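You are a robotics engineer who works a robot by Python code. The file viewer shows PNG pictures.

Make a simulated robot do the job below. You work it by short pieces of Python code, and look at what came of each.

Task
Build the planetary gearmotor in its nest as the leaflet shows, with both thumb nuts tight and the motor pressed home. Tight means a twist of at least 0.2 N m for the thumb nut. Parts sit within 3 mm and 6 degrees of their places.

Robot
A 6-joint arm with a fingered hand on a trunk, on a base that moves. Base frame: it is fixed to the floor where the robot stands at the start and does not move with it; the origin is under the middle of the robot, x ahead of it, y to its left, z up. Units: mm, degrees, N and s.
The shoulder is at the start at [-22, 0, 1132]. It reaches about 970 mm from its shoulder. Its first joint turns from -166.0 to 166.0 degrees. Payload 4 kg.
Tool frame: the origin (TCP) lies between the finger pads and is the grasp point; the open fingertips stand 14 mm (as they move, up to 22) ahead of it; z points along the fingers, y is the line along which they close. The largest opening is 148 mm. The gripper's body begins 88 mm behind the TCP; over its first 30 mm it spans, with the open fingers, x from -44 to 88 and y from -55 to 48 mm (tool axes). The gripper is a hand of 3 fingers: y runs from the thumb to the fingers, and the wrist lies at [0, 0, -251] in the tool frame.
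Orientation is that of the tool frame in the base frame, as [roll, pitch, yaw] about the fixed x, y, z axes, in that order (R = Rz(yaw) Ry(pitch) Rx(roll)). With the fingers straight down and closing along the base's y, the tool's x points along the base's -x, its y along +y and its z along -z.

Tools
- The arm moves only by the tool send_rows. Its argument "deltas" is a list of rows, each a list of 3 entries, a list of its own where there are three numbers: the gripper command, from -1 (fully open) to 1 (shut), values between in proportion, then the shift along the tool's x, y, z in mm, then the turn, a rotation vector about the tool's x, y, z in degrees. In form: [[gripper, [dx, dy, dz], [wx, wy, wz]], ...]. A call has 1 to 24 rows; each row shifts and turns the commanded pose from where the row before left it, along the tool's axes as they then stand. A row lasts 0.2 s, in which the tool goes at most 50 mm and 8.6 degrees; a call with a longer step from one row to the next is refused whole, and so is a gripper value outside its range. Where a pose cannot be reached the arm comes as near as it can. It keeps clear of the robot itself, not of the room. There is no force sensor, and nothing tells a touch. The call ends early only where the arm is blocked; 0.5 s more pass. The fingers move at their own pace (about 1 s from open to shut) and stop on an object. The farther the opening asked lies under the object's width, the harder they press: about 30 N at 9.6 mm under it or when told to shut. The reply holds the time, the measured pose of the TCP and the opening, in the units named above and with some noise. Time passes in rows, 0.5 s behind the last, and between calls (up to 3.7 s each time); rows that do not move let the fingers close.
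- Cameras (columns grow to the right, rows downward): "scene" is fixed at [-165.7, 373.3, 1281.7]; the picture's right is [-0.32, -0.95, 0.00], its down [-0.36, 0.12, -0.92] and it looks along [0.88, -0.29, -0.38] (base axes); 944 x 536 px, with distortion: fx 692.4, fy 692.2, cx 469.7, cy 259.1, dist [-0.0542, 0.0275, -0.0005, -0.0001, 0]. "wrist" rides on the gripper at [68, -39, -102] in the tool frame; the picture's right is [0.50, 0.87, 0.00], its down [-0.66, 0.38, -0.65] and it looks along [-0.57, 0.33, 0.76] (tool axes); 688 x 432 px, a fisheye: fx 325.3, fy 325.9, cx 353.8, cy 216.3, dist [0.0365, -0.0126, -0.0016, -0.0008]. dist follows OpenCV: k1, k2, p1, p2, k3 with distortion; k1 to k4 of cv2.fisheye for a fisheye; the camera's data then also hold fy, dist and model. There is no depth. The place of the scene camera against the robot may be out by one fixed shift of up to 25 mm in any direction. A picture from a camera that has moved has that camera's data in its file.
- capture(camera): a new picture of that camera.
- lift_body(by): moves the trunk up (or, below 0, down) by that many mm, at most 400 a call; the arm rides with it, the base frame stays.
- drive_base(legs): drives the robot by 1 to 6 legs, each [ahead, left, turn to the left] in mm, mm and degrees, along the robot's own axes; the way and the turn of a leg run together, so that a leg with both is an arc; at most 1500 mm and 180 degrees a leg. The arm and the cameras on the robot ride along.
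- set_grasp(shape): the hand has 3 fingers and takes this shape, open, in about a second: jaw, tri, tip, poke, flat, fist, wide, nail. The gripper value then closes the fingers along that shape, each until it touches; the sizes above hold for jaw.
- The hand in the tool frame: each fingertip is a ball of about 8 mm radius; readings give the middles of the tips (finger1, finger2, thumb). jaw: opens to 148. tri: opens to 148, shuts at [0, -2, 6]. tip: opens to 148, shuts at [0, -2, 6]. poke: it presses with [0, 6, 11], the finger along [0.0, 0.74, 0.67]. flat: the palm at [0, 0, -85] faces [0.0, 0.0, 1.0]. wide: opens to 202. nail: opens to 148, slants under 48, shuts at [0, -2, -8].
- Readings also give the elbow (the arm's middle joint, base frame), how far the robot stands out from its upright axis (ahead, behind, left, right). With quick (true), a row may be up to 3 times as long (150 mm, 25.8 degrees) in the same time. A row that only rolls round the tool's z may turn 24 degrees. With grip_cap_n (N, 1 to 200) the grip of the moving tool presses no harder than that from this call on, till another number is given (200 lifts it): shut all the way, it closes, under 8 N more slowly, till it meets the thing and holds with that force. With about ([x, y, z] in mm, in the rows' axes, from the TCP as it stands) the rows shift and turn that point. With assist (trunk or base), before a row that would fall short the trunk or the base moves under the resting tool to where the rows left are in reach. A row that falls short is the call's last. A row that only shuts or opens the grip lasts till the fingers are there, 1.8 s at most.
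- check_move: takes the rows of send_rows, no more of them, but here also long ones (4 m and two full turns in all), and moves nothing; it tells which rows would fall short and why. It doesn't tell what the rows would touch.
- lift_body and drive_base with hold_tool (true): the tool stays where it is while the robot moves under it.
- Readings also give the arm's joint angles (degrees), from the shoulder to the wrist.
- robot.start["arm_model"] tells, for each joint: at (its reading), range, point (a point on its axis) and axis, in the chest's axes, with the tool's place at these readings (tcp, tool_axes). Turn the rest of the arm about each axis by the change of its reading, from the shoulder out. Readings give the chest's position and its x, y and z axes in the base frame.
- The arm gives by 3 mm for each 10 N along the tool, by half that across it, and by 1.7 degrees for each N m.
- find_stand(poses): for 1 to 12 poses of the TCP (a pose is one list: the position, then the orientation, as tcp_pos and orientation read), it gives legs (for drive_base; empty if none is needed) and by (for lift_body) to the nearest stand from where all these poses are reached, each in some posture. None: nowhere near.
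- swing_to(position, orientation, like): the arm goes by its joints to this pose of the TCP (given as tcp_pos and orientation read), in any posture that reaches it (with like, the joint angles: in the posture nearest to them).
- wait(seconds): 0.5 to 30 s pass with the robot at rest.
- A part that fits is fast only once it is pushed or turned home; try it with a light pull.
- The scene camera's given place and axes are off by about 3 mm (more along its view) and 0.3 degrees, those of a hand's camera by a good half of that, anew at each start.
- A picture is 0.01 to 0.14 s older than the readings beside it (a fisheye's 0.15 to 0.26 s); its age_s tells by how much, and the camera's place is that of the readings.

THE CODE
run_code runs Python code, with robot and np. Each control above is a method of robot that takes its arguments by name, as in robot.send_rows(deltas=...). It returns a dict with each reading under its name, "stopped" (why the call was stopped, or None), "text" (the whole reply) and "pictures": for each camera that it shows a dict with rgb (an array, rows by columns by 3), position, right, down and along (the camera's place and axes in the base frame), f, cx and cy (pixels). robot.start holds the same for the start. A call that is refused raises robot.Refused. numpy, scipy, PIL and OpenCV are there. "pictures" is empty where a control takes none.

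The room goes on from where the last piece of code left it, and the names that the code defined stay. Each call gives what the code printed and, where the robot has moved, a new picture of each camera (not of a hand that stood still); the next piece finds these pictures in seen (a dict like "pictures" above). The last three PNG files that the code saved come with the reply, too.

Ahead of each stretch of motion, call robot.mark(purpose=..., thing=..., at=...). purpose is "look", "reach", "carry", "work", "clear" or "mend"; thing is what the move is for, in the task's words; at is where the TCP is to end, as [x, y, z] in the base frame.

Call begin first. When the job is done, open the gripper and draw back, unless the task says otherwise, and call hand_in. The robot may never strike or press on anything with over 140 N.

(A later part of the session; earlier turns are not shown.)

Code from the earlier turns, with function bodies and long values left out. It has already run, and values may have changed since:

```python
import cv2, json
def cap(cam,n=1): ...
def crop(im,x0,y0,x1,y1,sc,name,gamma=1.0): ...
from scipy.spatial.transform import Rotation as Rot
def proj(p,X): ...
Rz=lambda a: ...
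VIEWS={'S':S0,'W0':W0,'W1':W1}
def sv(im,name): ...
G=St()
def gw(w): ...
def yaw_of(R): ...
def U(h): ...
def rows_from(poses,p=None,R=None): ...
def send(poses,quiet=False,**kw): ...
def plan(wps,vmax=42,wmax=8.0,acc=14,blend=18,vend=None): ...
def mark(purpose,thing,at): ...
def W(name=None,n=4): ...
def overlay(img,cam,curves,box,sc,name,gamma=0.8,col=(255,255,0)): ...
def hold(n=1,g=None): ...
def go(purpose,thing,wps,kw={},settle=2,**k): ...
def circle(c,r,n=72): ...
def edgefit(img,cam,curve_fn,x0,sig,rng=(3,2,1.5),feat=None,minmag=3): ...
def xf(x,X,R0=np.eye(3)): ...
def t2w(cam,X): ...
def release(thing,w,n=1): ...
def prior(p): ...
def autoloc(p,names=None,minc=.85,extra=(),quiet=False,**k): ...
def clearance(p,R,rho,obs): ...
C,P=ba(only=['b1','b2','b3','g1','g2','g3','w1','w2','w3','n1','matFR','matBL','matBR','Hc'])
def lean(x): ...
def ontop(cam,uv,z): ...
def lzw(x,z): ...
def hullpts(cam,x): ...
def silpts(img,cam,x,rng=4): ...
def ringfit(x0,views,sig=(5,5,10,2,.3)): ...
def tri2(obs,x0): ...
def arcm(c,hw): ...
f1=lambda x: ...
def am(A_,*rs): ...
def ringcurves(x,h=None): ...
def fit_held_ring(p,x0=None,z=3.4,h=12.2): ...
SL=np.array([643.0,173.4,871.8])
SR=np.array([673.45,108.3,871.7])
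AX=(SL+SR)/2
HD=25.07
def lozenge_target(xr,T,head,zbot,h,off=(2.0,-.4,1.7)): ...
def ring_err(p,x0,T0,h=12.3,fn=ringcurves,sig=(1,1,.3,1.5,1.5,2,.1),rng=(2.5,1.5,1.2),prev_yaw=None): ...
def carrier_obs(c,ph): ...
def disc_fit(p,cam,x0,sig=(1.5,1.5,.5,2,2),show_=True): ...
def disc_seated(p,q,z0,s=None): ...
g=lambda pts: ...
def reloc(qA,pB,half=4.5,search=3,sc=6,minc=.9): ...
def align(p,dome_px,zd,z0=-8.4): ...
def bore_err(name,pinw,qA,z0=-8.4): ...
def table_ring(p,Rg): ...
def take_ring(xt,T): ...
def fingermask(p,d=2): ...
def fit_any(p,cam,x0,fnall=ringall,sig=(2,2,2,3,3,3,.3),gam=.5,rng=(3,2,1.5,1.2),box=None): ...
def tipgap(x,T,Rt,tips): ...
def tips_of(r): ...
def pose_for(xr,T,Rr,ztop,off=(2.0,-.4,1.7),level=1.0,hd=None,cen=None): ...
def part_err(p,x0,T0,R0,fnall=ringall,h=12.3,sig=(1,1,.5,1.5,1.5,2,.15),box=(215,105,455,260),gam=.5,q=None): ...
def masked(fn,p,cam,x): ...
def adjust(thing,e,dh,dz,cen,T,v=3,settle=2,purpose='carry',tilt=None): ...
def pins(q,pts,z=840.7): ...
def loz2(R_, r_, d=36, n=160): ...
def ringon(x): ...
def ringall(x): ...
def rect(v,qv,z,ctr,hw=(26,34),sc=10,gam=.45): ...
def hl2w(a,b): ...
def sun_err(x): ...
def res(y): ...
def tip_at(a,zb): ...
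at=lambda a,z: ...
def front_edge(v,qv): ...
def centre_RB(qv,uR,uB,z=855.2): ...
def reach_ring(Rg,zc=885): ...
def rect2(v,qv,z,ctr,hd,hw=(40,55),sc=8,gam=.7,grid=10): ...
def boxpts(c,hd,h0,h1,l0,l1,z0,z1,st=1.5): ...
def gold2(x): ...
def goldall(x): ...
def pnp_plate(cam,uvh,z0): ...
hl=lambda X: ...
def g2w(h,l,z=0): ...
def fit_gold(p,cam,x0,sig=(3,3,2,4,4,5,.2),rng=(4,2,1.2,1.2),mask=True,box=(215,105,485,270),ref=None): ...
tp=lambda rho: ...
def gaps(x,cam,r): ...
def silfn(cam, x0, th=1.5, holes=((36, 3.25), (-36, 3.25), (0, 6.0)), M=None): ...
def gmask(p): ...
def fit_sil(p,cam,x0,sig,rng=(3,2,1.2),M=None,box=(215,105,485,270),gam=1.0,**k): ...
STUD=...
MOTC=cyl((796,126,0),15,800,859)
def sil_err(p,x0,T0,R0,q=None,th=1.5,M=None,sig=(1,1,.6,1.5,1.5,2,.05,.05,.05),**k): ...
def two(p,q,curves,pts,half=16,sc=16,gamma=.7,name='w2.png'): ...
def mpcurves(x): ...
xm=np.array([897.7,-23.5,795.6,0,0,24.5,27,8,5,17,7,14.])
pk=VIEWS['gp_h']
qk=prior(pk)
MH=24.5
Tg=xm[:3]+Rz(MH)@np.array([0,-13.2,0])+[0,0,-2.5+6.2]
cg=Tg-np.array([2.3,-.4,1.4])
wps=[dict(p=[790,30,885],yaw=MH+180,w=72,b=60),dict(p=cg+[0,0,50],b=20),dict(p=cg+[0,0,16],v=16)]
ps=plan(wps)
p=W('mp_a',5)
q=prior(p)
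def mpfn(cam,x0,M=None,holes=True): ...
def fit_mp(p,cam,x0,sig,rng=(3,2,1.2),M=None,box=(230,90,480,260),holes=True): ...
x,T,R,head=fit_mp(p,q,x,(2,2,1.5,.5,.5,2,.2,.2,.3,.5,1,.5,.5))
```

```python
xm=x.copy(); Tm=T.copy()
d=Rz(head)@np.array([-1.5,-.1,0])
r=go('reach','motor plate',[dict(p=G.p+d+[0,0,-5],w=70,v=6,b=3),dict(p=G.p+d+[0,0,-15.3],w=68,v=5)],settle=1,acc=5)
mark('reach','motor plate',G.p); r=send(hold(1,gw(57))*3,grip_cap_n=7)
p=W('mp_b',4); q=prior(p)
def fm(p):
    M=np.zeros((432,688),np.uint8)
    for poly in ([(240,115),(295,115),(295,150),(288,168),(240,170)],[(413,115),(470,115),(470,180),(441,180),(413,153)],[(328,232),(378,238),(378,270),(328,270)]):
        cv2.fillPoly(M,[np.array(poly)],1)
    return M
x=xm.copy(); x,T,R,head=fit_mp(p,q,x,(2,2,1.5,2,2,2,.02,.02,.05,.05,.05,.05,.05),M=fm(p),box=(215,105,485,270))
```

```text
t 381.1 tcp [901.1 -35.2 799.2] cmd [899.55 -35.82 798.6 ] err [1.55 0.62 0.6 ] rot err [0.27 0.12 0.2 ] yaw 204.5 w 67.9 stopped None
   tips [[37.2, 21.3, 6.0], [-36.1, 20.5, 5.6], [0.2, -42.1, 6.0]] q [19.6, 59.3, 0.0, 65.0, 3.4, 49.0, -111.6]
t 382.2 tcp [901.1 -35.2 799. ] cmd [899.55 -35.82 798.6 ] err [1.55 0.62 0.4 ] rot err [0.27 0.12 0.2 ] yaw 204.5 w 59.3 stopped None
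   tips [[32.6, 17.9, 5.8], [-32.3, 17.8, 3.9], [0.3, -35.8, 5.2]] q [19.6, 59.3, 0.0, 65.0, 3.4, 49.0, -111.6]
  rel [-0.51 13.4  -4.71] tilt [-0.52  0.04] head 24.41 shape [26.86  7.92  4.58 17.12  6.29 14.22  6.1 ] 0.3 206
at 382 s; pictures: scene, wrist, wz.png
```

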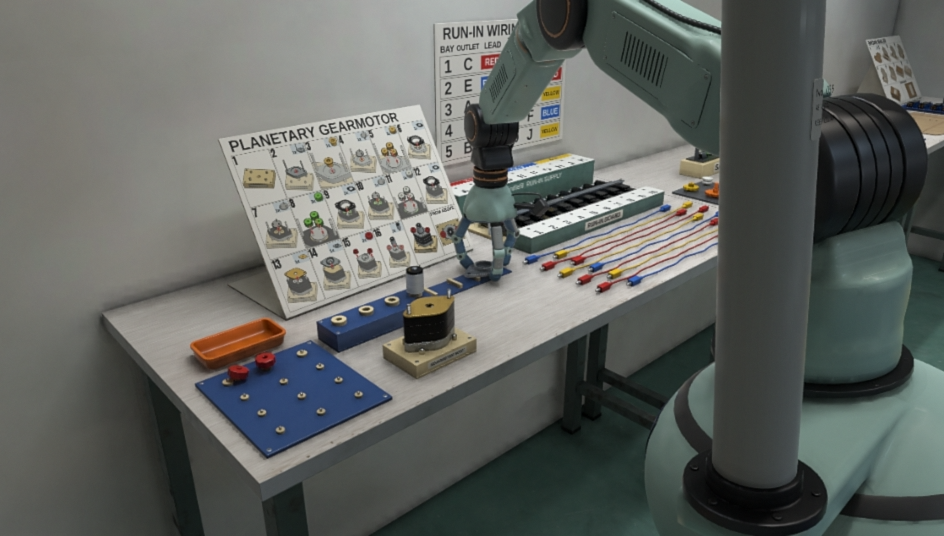

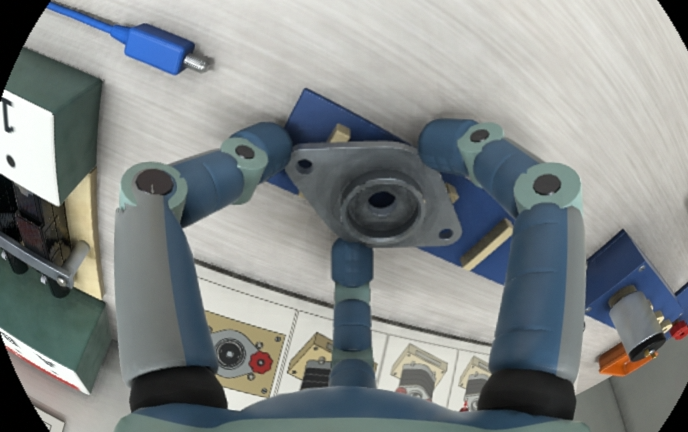

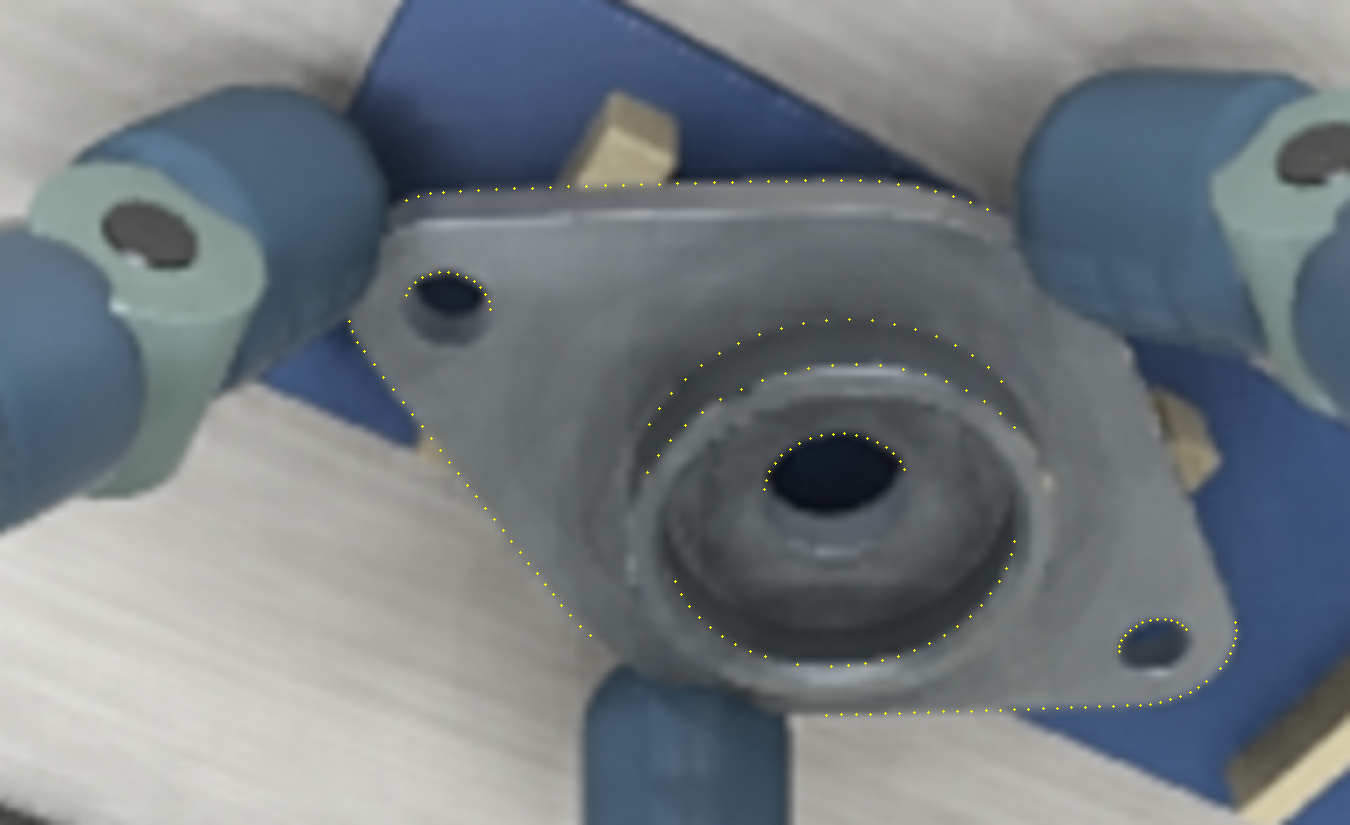

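```python
xm1,Tm1=x.copy(),T.copy()
r=go('carry','motor plate',[dict(p=G.p+[0,0,10],v=3)],settle=2,acc=3)
p=W('mp_c',4); q=prior(p); x=xm1.copy(); x[2]+=10
SGM=(2,2,1.5,2,2,2,.02,.02,.05,.05,.05,.05,.05)
x,T,R,head=fit_mp(p,q,x,SGM,M=fm(p),box=(215,105,485,270),rng=(4,2,1.2))
```

```text
t 383.5 tcp [901.6 -35.8 809.6] cmd [899.55 -35.82 808.6 ] err [2.05 0.02 1.  ] rot err [0.27 0.12 0.2 ] yaw 204.5 w 59.3 stopped None
   tips [[32.6, 17.9, 5.8], [-32.3, 17.8, 3.9], [0.3, -35.8, 5.2]] q [19.6, 58.2, 0.0, 65.4, 3.4, 49.7, -111.6]
  rel [-0.46 13.44 -4.82] tilt [-0.44 -0.04] head 24.59 shape [26.89  7.91  4.67 17.13  6.3  14.26  6.1 ] 0.29 201
at 384 s; pictures: scene, wrist, wz.png
```

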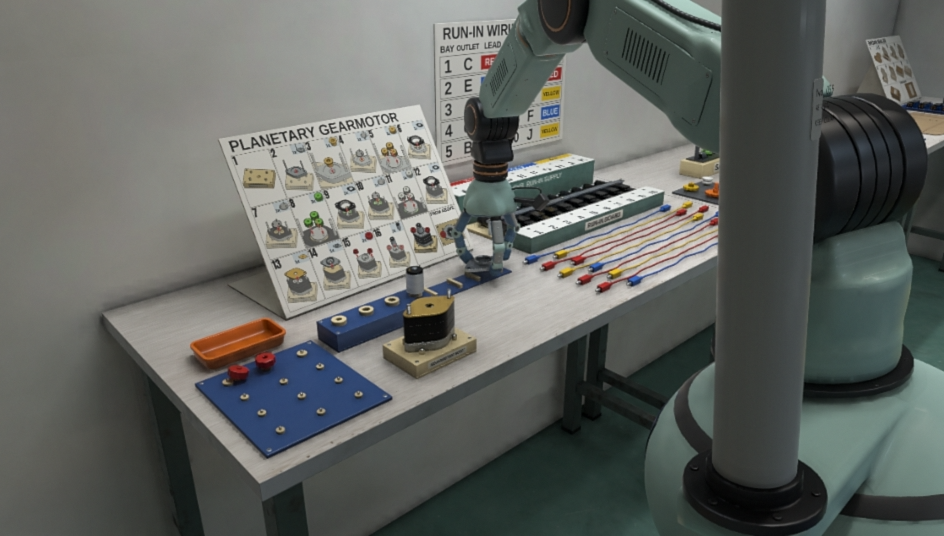

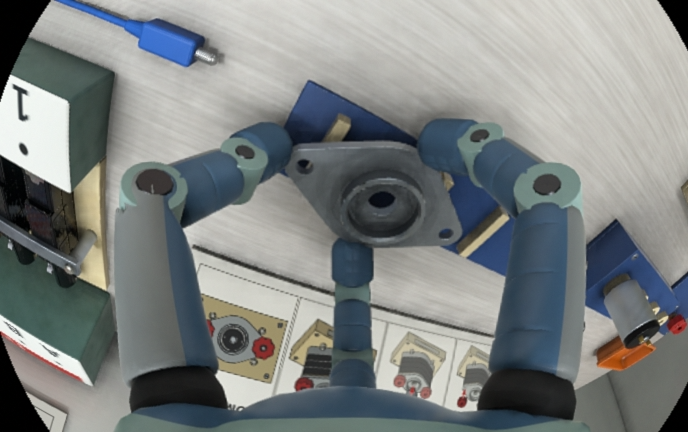

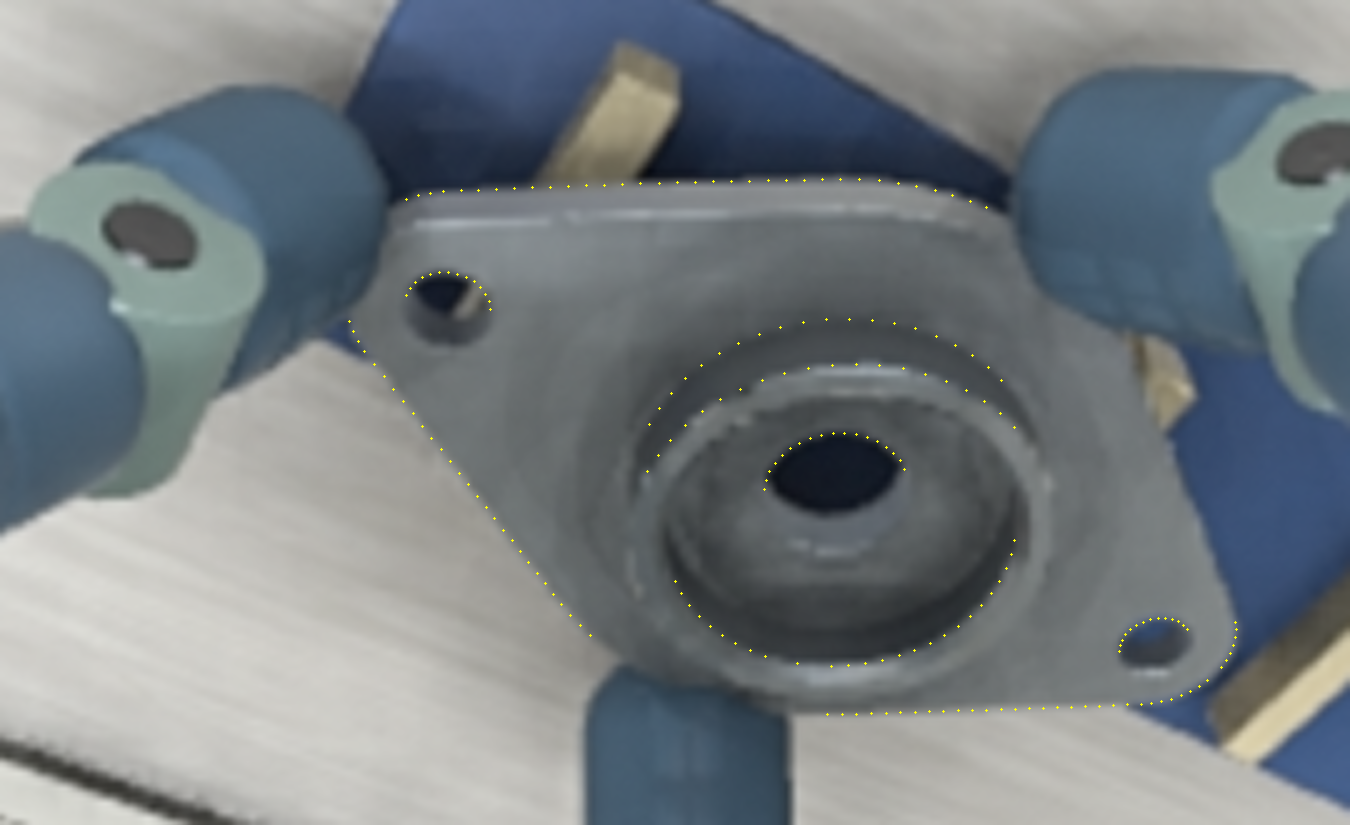

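```python
xm0,Tm0,Rm0=x.copy(),T.copy(),G.R.copy()
Rr=R.copy()
c,Rn=pose_for(xm0,Tm0,Rr,871.8+5+2,off=(1.6,-.6,1.7)); print(c,yaw_of(Rn))
wps=[dict(p=G.p+[0,0,18],v=14,b=18),dict(p=[850,-12,875],v=28,b=40),dict(p=[770,50,897],R=Rn,v=28,b=40),dict(p=c+[0,0,12],R=Rn,v=28,b=8),dict(p=c,R=Rn,v=5)]
ps=plan(wps,acc=6,wmax=4); mn=1e9
for P_,R_,g_ in ps:
    pl=P_+(R_@Rm0.T)@(xm0[:3]-Tm0); O=(loz2(27,8)-[0,0,5])@((R_@Rm0.T)@Rr).T+pl
    dm=np.linalg.norm(O[:,None]-MOTC[None,::5],axis=2).min()
    cl=clearance(P_+[1.7,-.5,1.4],R_,37.6,dict(STUD,mot=MOTC,far=np.array([P_+[0,150,0]]))); mn=min(mn,cl[0],dm)
print(len(ps),mn)
if mn>4:
    r=go('carry','motor plate',wps,settle=3,acc=6,wmax=4)
    p=W('mp_d',5); q=autoloc(p)
    def mp_err(p,q,holes=True):
        T=t2w(q,[0,0,0]); D=p['cmd'][1]@Rm0.T
        x=xm0.copy(); x[:3]=T+D@(xm0[:3]-Tm0); x[3:6]=np.degrees(Rot.from_matrix(D@Rot.from_rotvec(np.radians(xm0[3:6])).as_matrix()).as_rotvec())
        xp=x.copy()
        x,T,R,head=fit_mp(p,q,x,(1,1,.5,1,1,1.5,.02,.02,.05,.05,.05,.05,.05),M=fm(p),box=(215,105,485,270),rng=(2,1.2),holes=holes)
        for y in (xp,x):
            a,b=xf(y,[[0,36,-5],[0,-36,-5]]); print('off',(T-G.p).round(2),'stud-hole L',(SL-a).round(2),'R',(SR-b).round(2))
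        return x,T,((SL-a)+(SR-b))[:2]/2,HD-head,(a[2]+b[2])/2
    x,T,e,dh,zb=mp_err(p,q); print(e,dh,zb)
```

```text
[662.77 129.49 881.92] 204.97941585767717
18 8.7
t 387.8 tcp [662.9 127.5 883.2] cmd [662.77 129.49 881.92] err [ 0.13 -1.99  1.28] rot err [ 0.05 -0.02  0.12] yaw 205.0 w 58.9 stopped None
   tips [[31.8, 18.6, 5.0], [-32.3, 17.6, 6.1], [0.0, -34.8, 5.2]] q [-4.0, 29.1, 0.0, 113.1, -0.9, 31.1, -85.6]
  loc shift [-0.08 -0.82 -0.22] [-0.   -0.09 -0.12] {'nsFR': 0.15, 'bsFL': 0.28, 'matFR': 0.28}
  rel [-0.35 13.93 -4.64] tilt [0.82 0.73] head 24.54 shape [26.89  7.87  4.64 17.12  6.27 14.22  6.22] 0.28 199
off [ 1.8  -0.7   1.83] stud-hole L [-0.17  0.04 -2.13] R [-0.23  0.16 -2.23]
off [ 1.8  -0.7   1.83] stud-hole L [-0.48 -0.57 -1.85] R [ 0.06 -0.18 -2.87]
[-0.21 -0.37] 0.529950347998561 874.1117496786231
at 388 s; pictures: scene, wrist, wz.png
```

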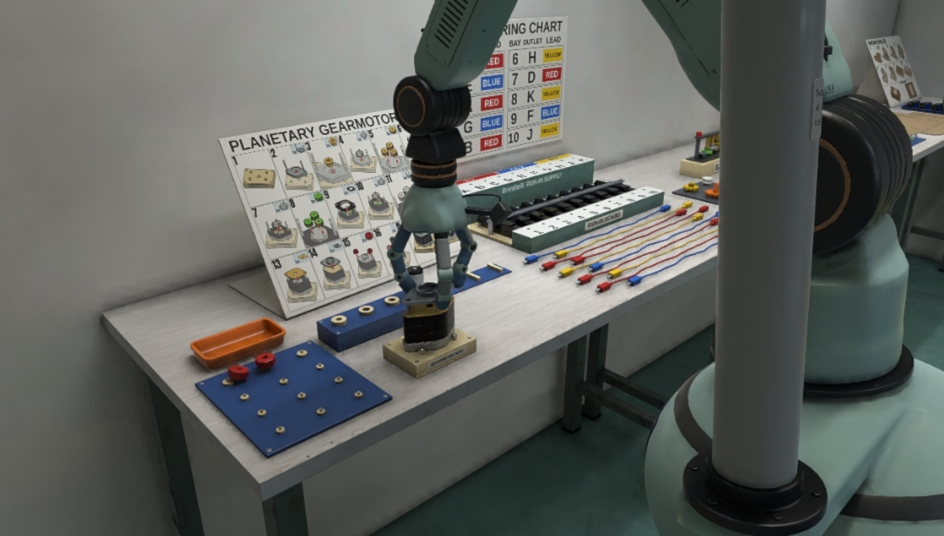

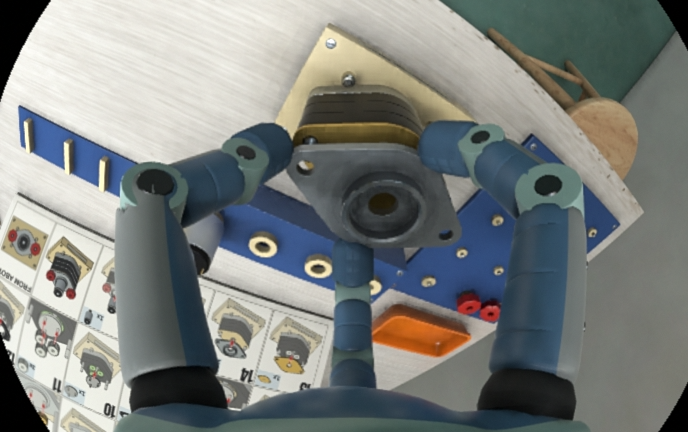

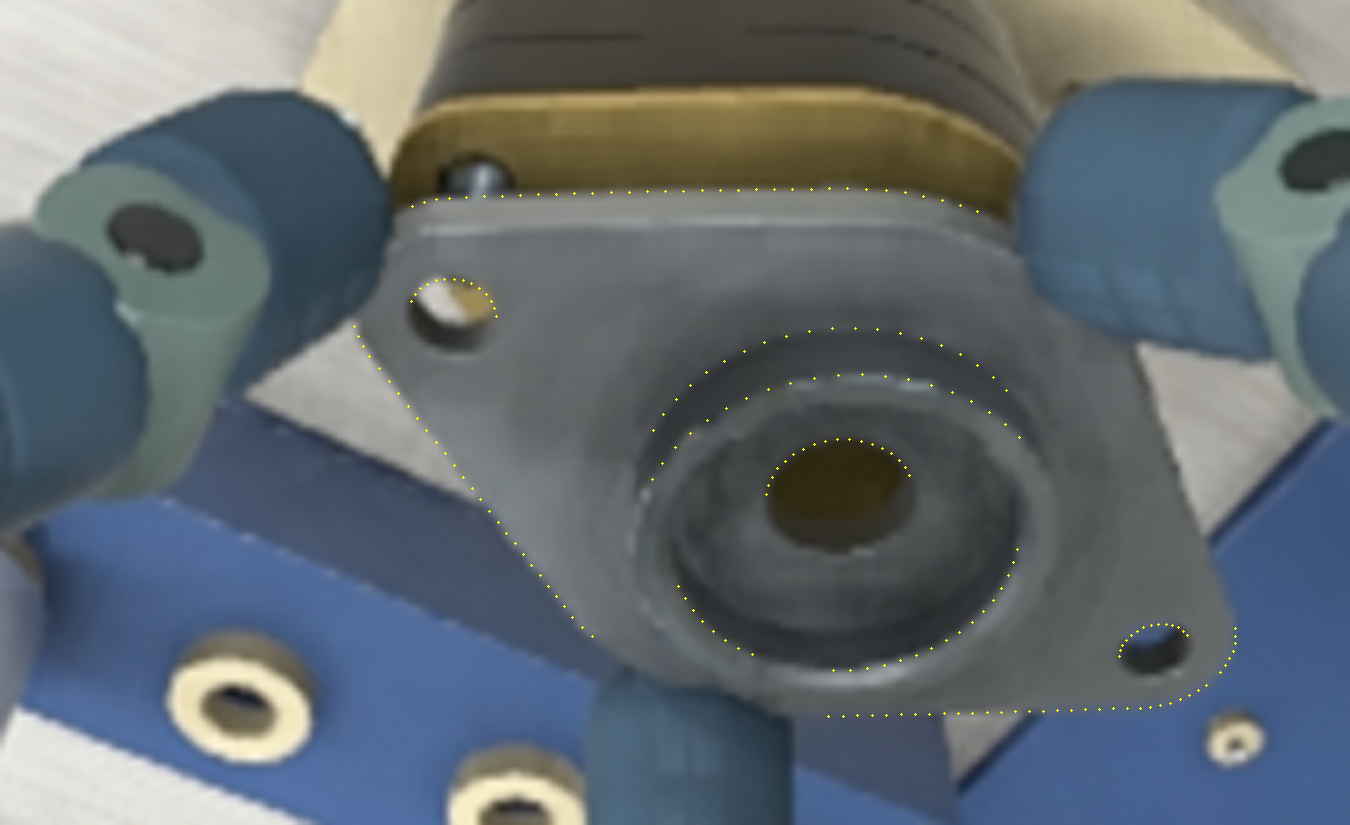

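```python
D=Rz(.4); rel=x[:3]-T; p1=G.p+[-.1,-.25,0]+rel-D@rel
r=go('carry','motor plate',[dict(p=p1+[0,0,-.8],R=D@G.R,v=1.2,b=.5),dict(p=p1+[0,0,-9],v=1.8)],settle=2,acc=3)
p=W('mp_e',4); q=autoloc(p); x,T,e,dh,zb=mp_err(p,q,holes=False); print(e,dh,zb)
```

```text
t 389.5 tcp [663.6 127.9 874. ] cmd [662.76 129.28 872.92] err [ 0.84 -1.38  1.08] rot err [ 0.05 -0.02  0.22] yaw 205.4 w 59.1 stopped None
   tips [[31.8, 18.6, 5.0], [-32.0, 19.8, 6.2], [0.0, -34.8, 5.2]] q [-4.0, 30.2, 0.0, 113.0, -1.0, 30.0, -86.0]
  loc shift [ 0.19 -0.61 -0.18] [ 0.02 -0.07 -0.06] {'nsFR': 0.09, 'bsFL': 0.13, 'matFR': 0.13}
  rel [-0.32 14.24 -4.93] tilt [0.69 0.87] head 25.2 shape [26.89  7.91  4.64 17.13  6.28 14.26  6.18] 0.2 176
off [ 1.91 -0.47  1.82] stud-hole L [0.05 0.17 6.88] R [-0.47  0.07  6.78]
off [ 1.91 -0.47  1.82] stud-hole L [ 0.04 -0.63  7.53] R [-0.17 -0.6   6.35]
[-0.06 -0.61] -0.12805483996581657 864.81046297562
at 390 s; pictures: scene, wrist, wz.png
```

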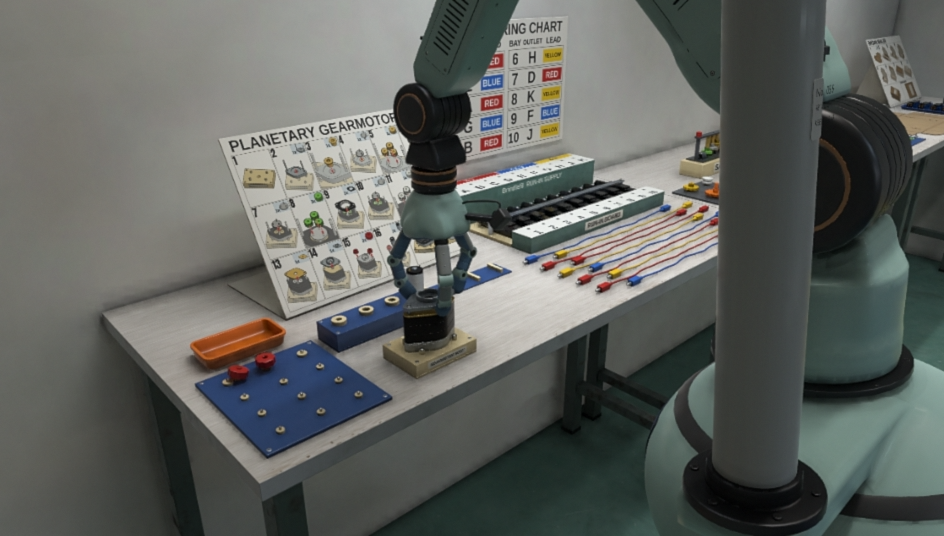

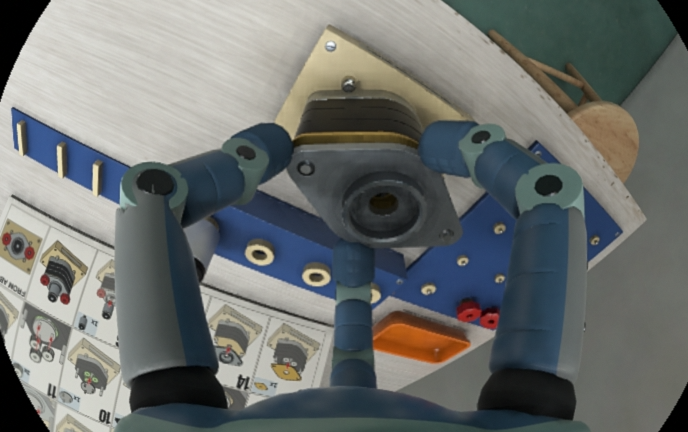

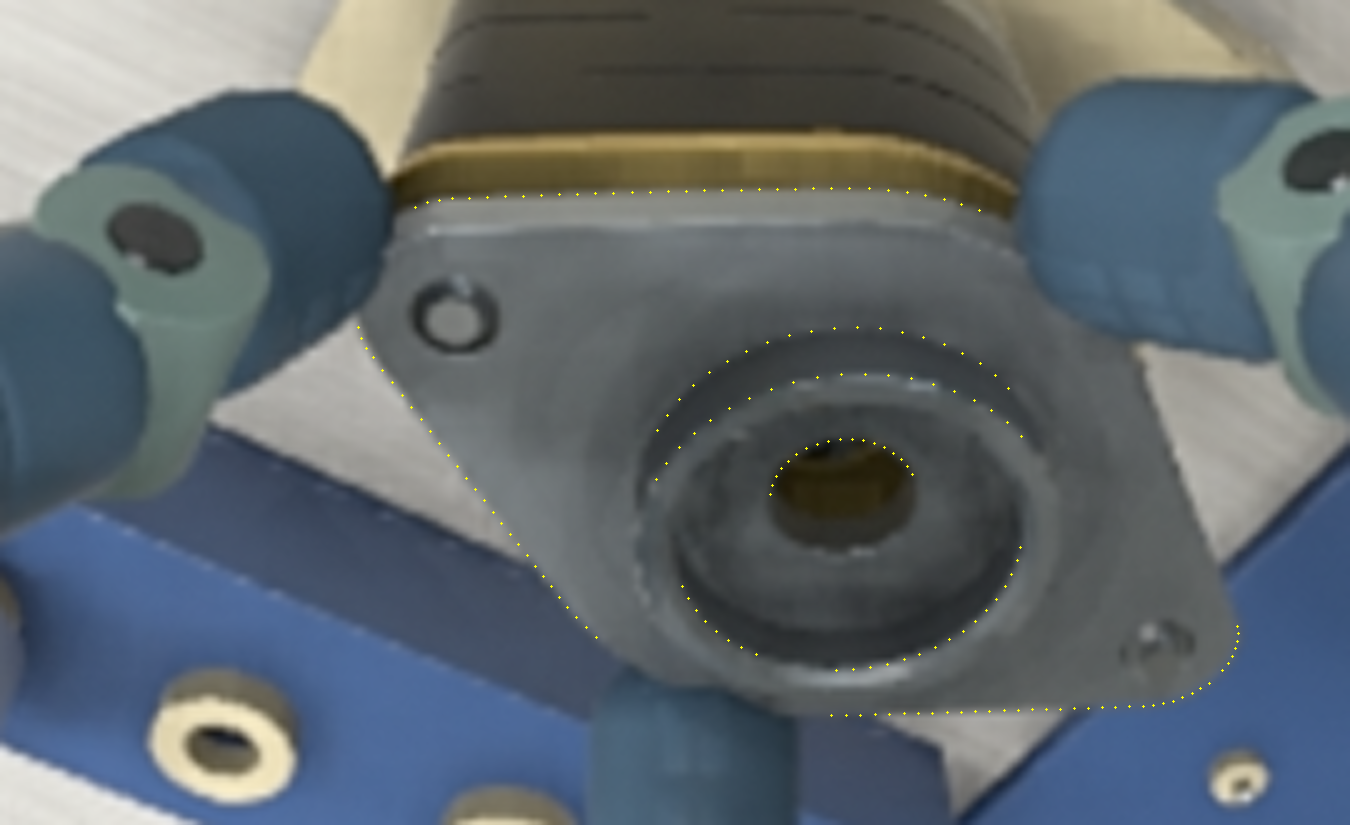

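```python
r=go('carry','motor plate',[dict(p=G.p+[0,0,-7],v=2.2)],settle=1,acc=3)
r=release('motor plate',68,2)
r=go('clear','motor plate',[dict(p=G.p+[0,0,30],v=14)],settle=3,acc=8)
p=W('mp_f',5); q=autoloc(p)
x=np.r_[AX[:2],861.8,0,0,HD,xm0[6:]]
M=np.zeros((432,688),np.uint8); cv2.fillPoly(M,[np.array([(418,118),(470,118),(470,180),(437,180)])],1)
x,T,R,head=fit_mp(p,q,x,(.5,.5,2,1,1,1.5,.02,.02,.05,.05,.05,.05,.05),M=M,box=(270,60,470,240),holes=False); print(x)
s=cap('scene',4); overlay(s['f32'],C['S'],[c_[::3] for c_ in mpcurves(x)[:1]+mpcurves(x)[4:5]]+[circle(SL,2.9,12),circle(SR,2.9,12)],(385,265,475,355),10,'s2.png',gamma=.7)
```

```text
t 390.7 tcp [663.6 127.5 868. ] cmd [662.76 129.28 865.92] err [ 0.84 -1.78  2.08] rot err [ 0.09 -0.11  0.22] yaw 205.4 w 59.1 stopped None
   tips [[31.8, 18.6, 5.0], [-32.0, 19.8, 6.2], [0.0, -34.8, 5.2]] q [-4.0, 31.0, 0.0, 113.0, -1.0, 29.2, -86.0]
t 391.9 tcp [663.6 127.5 868.1] cmd [662.76 129.28 865.92] err [ 0.84 -1.78  2.18] rot err [ 0.09 -0.11  0.22] yaw 205.4 w 67.7 stopped None
   tips [[36.3, 21.1, 4.6], [-35.8, 21.0, 6.5], [-0.3, -42.0, 5.8]] q [-4.0, 31.0, 0.0, 113.0, -1.0, 29.2, -86.0]
t 393.4 tcp [662.7 127.1 897.4] cmd [662.76 129.28 895.92] err [-0.06 -2.18  1.48] rot err [ 0.09 -0.11  0.22] yaw 205.4 w 67.7 stopped None
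   tips [[36.3, 21.1, 4.6], [-35.8, 21.0, 6.5], [-0.3, -42.0, 5.8]] q [-4.1, 27.3, 0.0, 113.0, -0.9, 32.9, -86.1]
  loc shift [-0.2  -0.7   0.26] [-0.05 -0.03 -0.03] {'nsFR': 0.1, 'nsBR': 0.16, 'bsFL': 0.37, 'matFR': 0.17}
  rel [ -1.42  13.21 -34.02] tilt [0.81 0.81] head 24.23 shape [26.91  7.92  5.15 16.93  6.33 14.21  5.93] 0.24 204
[657.65 140.26 864.24  -0.97   0.63  24.24  26.91   7.92   5.15  16.93   6.33  14.21   5.93]
at 393 s; pictures: scene, wrist, wz.png, s2.png
```

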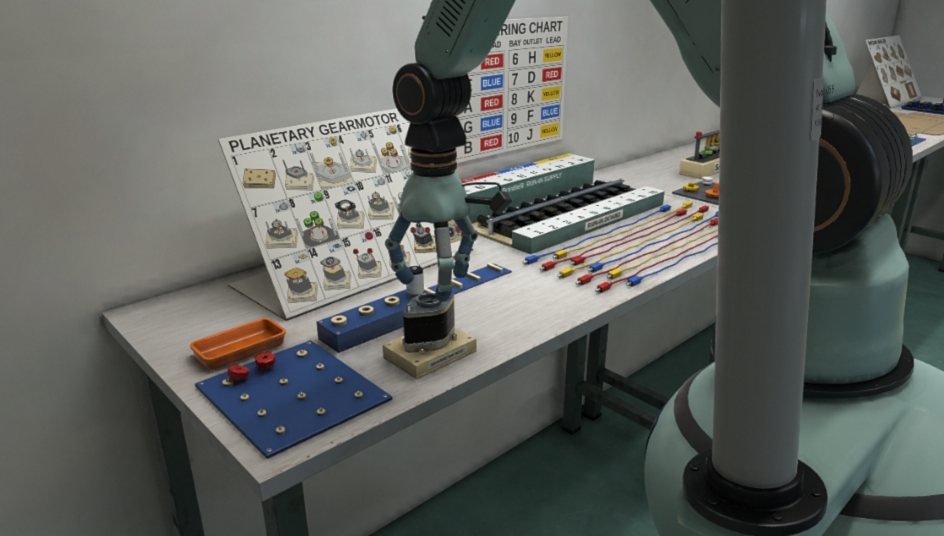

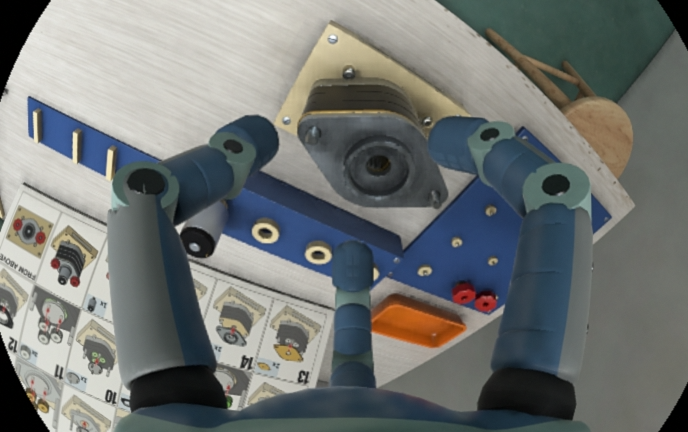

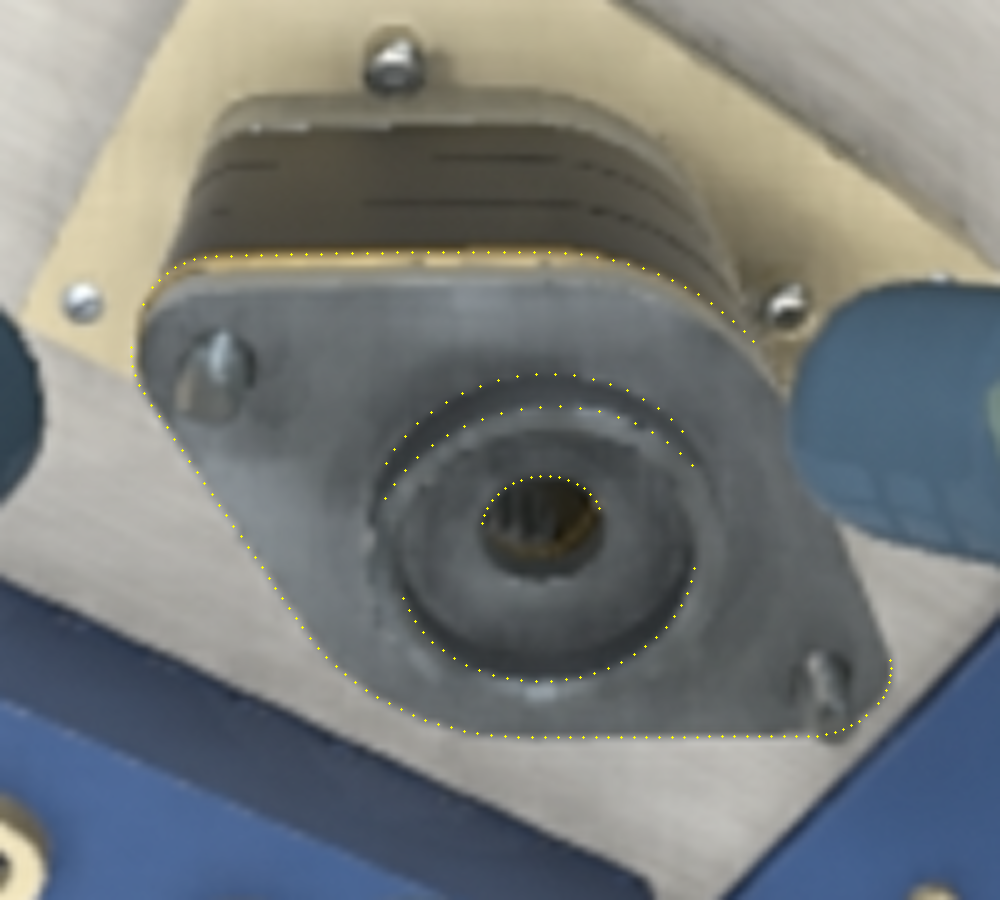

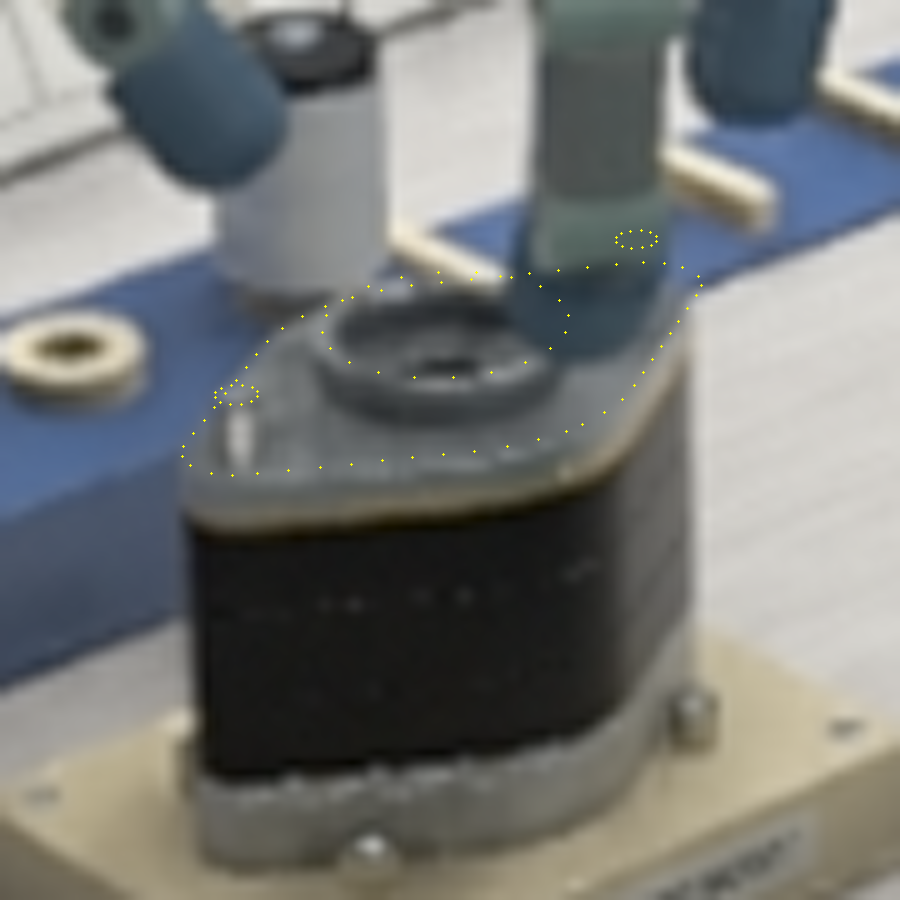

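```python
N2=np.array([681.3,365.5,804.5]); N1=np.array([665.7,400.8,802.2])
L=[]
for k,v in VIEWS.items():
    try:
        if v['rgb'].shape[1]!=688: continue
        qk=prior(v); uv=proj(qk,np.array([N1,N2])); d=np.linalg.norm(qk['position']-N1)
        if (uv>[30,20]).all() and (uv<[660,410]).all():
            im=v['f32']; red=[(lambda c_:c_[0]>1.8*c_[1])(im[int(u[1])-8:int(u[1])+9,int(u[0])-8:int(u[0])+9].mean((0,1))) for u in uv]
            if any(red): L.append((round(d),k,red,qk['position'].round(0).tolist()))
    except Exception as ex: pass
L.sort(); 
for l in L[:25]: print(l)
def tile(keys,X,half=45,sc=5,curves=[],name='t.png',gamma=.8,loc=False):
    ims=[]
    for k in keys:
        v=VIEWS[k]; qk=autoloc(v,quiet=True) if loc else prior(v); u=np.round(proj(qk,np.array([X]))[0]).astype(int); u=np.clip(u,half,[688-half,432-half])
        im=overlay(v['f32'],qk,curves,(u[0]-half,u[1]-half,u[0]+half,u[1]+half),sc,None,gamma=gamma); cv2.putText(im,k,(5,20),0,.7,(0,255,0),2); ims.append(im)
    while len(ims)%3: ims.append(ims[0]*0)
    sv(np.vstack([np.hstack(ims[i:i+3]) for i in range(0,len(ims),3)]),name)
tile([l[1] for l in L[:9]],(N1+N2)/2,half=75,sc=3)
```

```text
(148, 'w1_at', [np.True_, np.True_], [564.0, 456.0, 894.0])
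(150, 'w3_at', [np.True_, np.False_], [597.0, 301.0, 891.0])
(154, 'w1held', [np.True_, np.True_], [565.0, 456.0, 905.0])
(165, 'g3_at', [np.True_, np.False_], [543.0, 337.0, 891.0])
(166, 'w2_at', [np.True_, np.True_], [553.0, 320.0, 893.0])
(170, 'held', [np.True_, np.True_], [554.0, 320.0, 901.0])
(183, 'W8', [np.False_, np.True_], [658.0, 253.0, 909.0])
(189, 'g1_at', [np.True_, np.False_], [523.0, 318.0, 894.0])
(204, 'b2s', [np.True_, np.False_], [511.0, 307.0, 895.0])
(205, 'g2_at', [np.True_, np.True_], [526.0, 280.0, 891.0])
(208, 't2', [np.True_, np.False_], [498.0, 309.0, 885.0])
(209, 't1', [np.True_, np.False_], [498.0, 309.0, 887.0])
(211, 'b2f2', [np.True_, np.False_], [499.0, 306.0, 890.0])
(213, 'b2t', [np.True_, np.False_], [507.0, 293.0, 895.0])
(213, 'b2t2', [np.True_, np.False_], [507.0, 293.0, 895.0])
(213, 'nd2', [np.True_, np.False_], [514.0, 277.0, 887.0])
(213, 't3', [np.True_, np.False_], [498.0, 309.0, 897.0])
(213, 't4', [np.True_, np.False_], [498.0, 309.0, 897.0])
(214, 'ng', [np.True_, np.False_], [514.0, 277.0, 888.0])
(214, 'ng2', [np.True_, np.False_], [514.0, 277.0, 888.0])
(215, 'nd', [np.True_, np.False_], [514.0, 277.0, 890.0])
(216, 'b1_at', [np.True_, np.False_], [492.0, 308.0, 891.0])
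(221, 'nl', [np.True_, np.False_], [514.0, 277.0, 904.0])
(228, 'W11', [np.True_, np.True_], [663.0, 238.0, 962.0])
(230, 'b3d', [np.True_, np.False_], [511.0, 264.0, 903.0])
at 393 s; pictures: t.png
```

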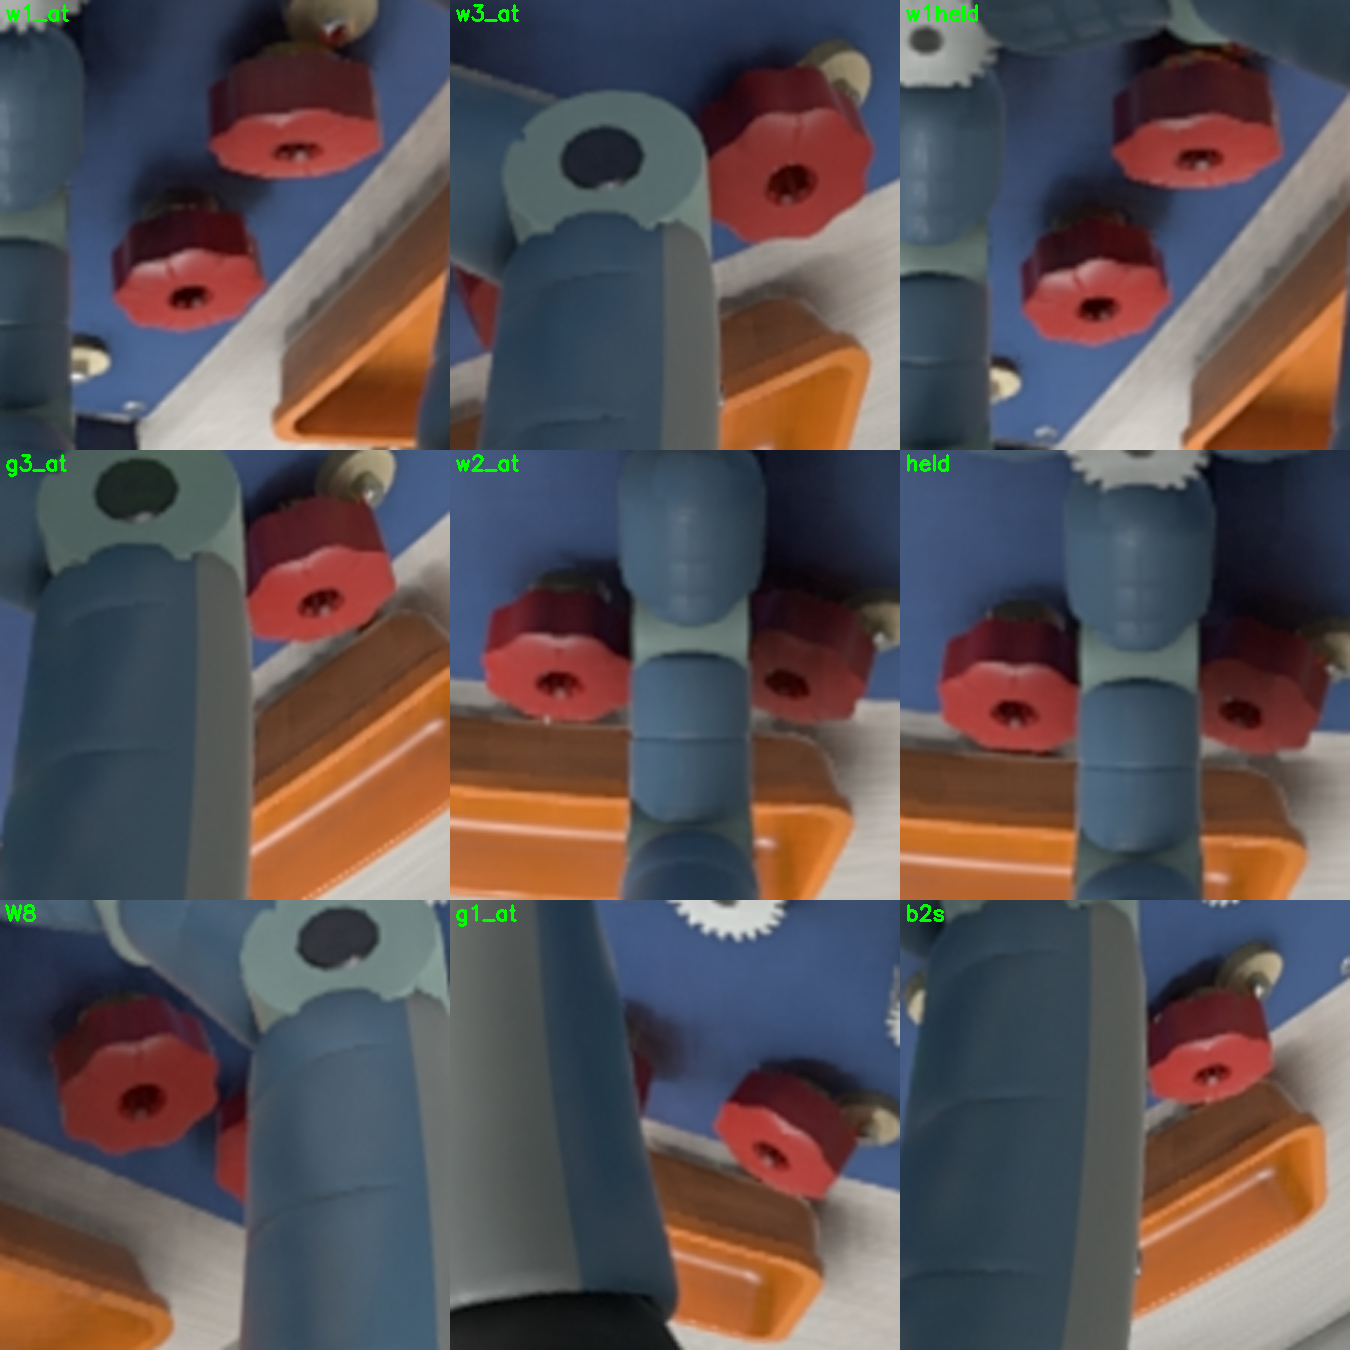

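```python
for k,nm in (('w1_at','a.png'),('w1held','b.png')):
    v=VIEWS[k]; qk=prior(v); u=np.round(proj(qk,np.array([(N1+N2)/2]))[0]).astype(int); print(u)
    crop(v['f32'],u[0]-55,u[1]-80,u[0]+60,u[1]+45,9,nm,.55)
s=cap('scene',8); crop(s['f32'],215,340,290,395,14,'s2.png',.6)
```

```text
[424 294]
[418 274]
at 393 s; pictures: a.png, b.png, s2.png
```

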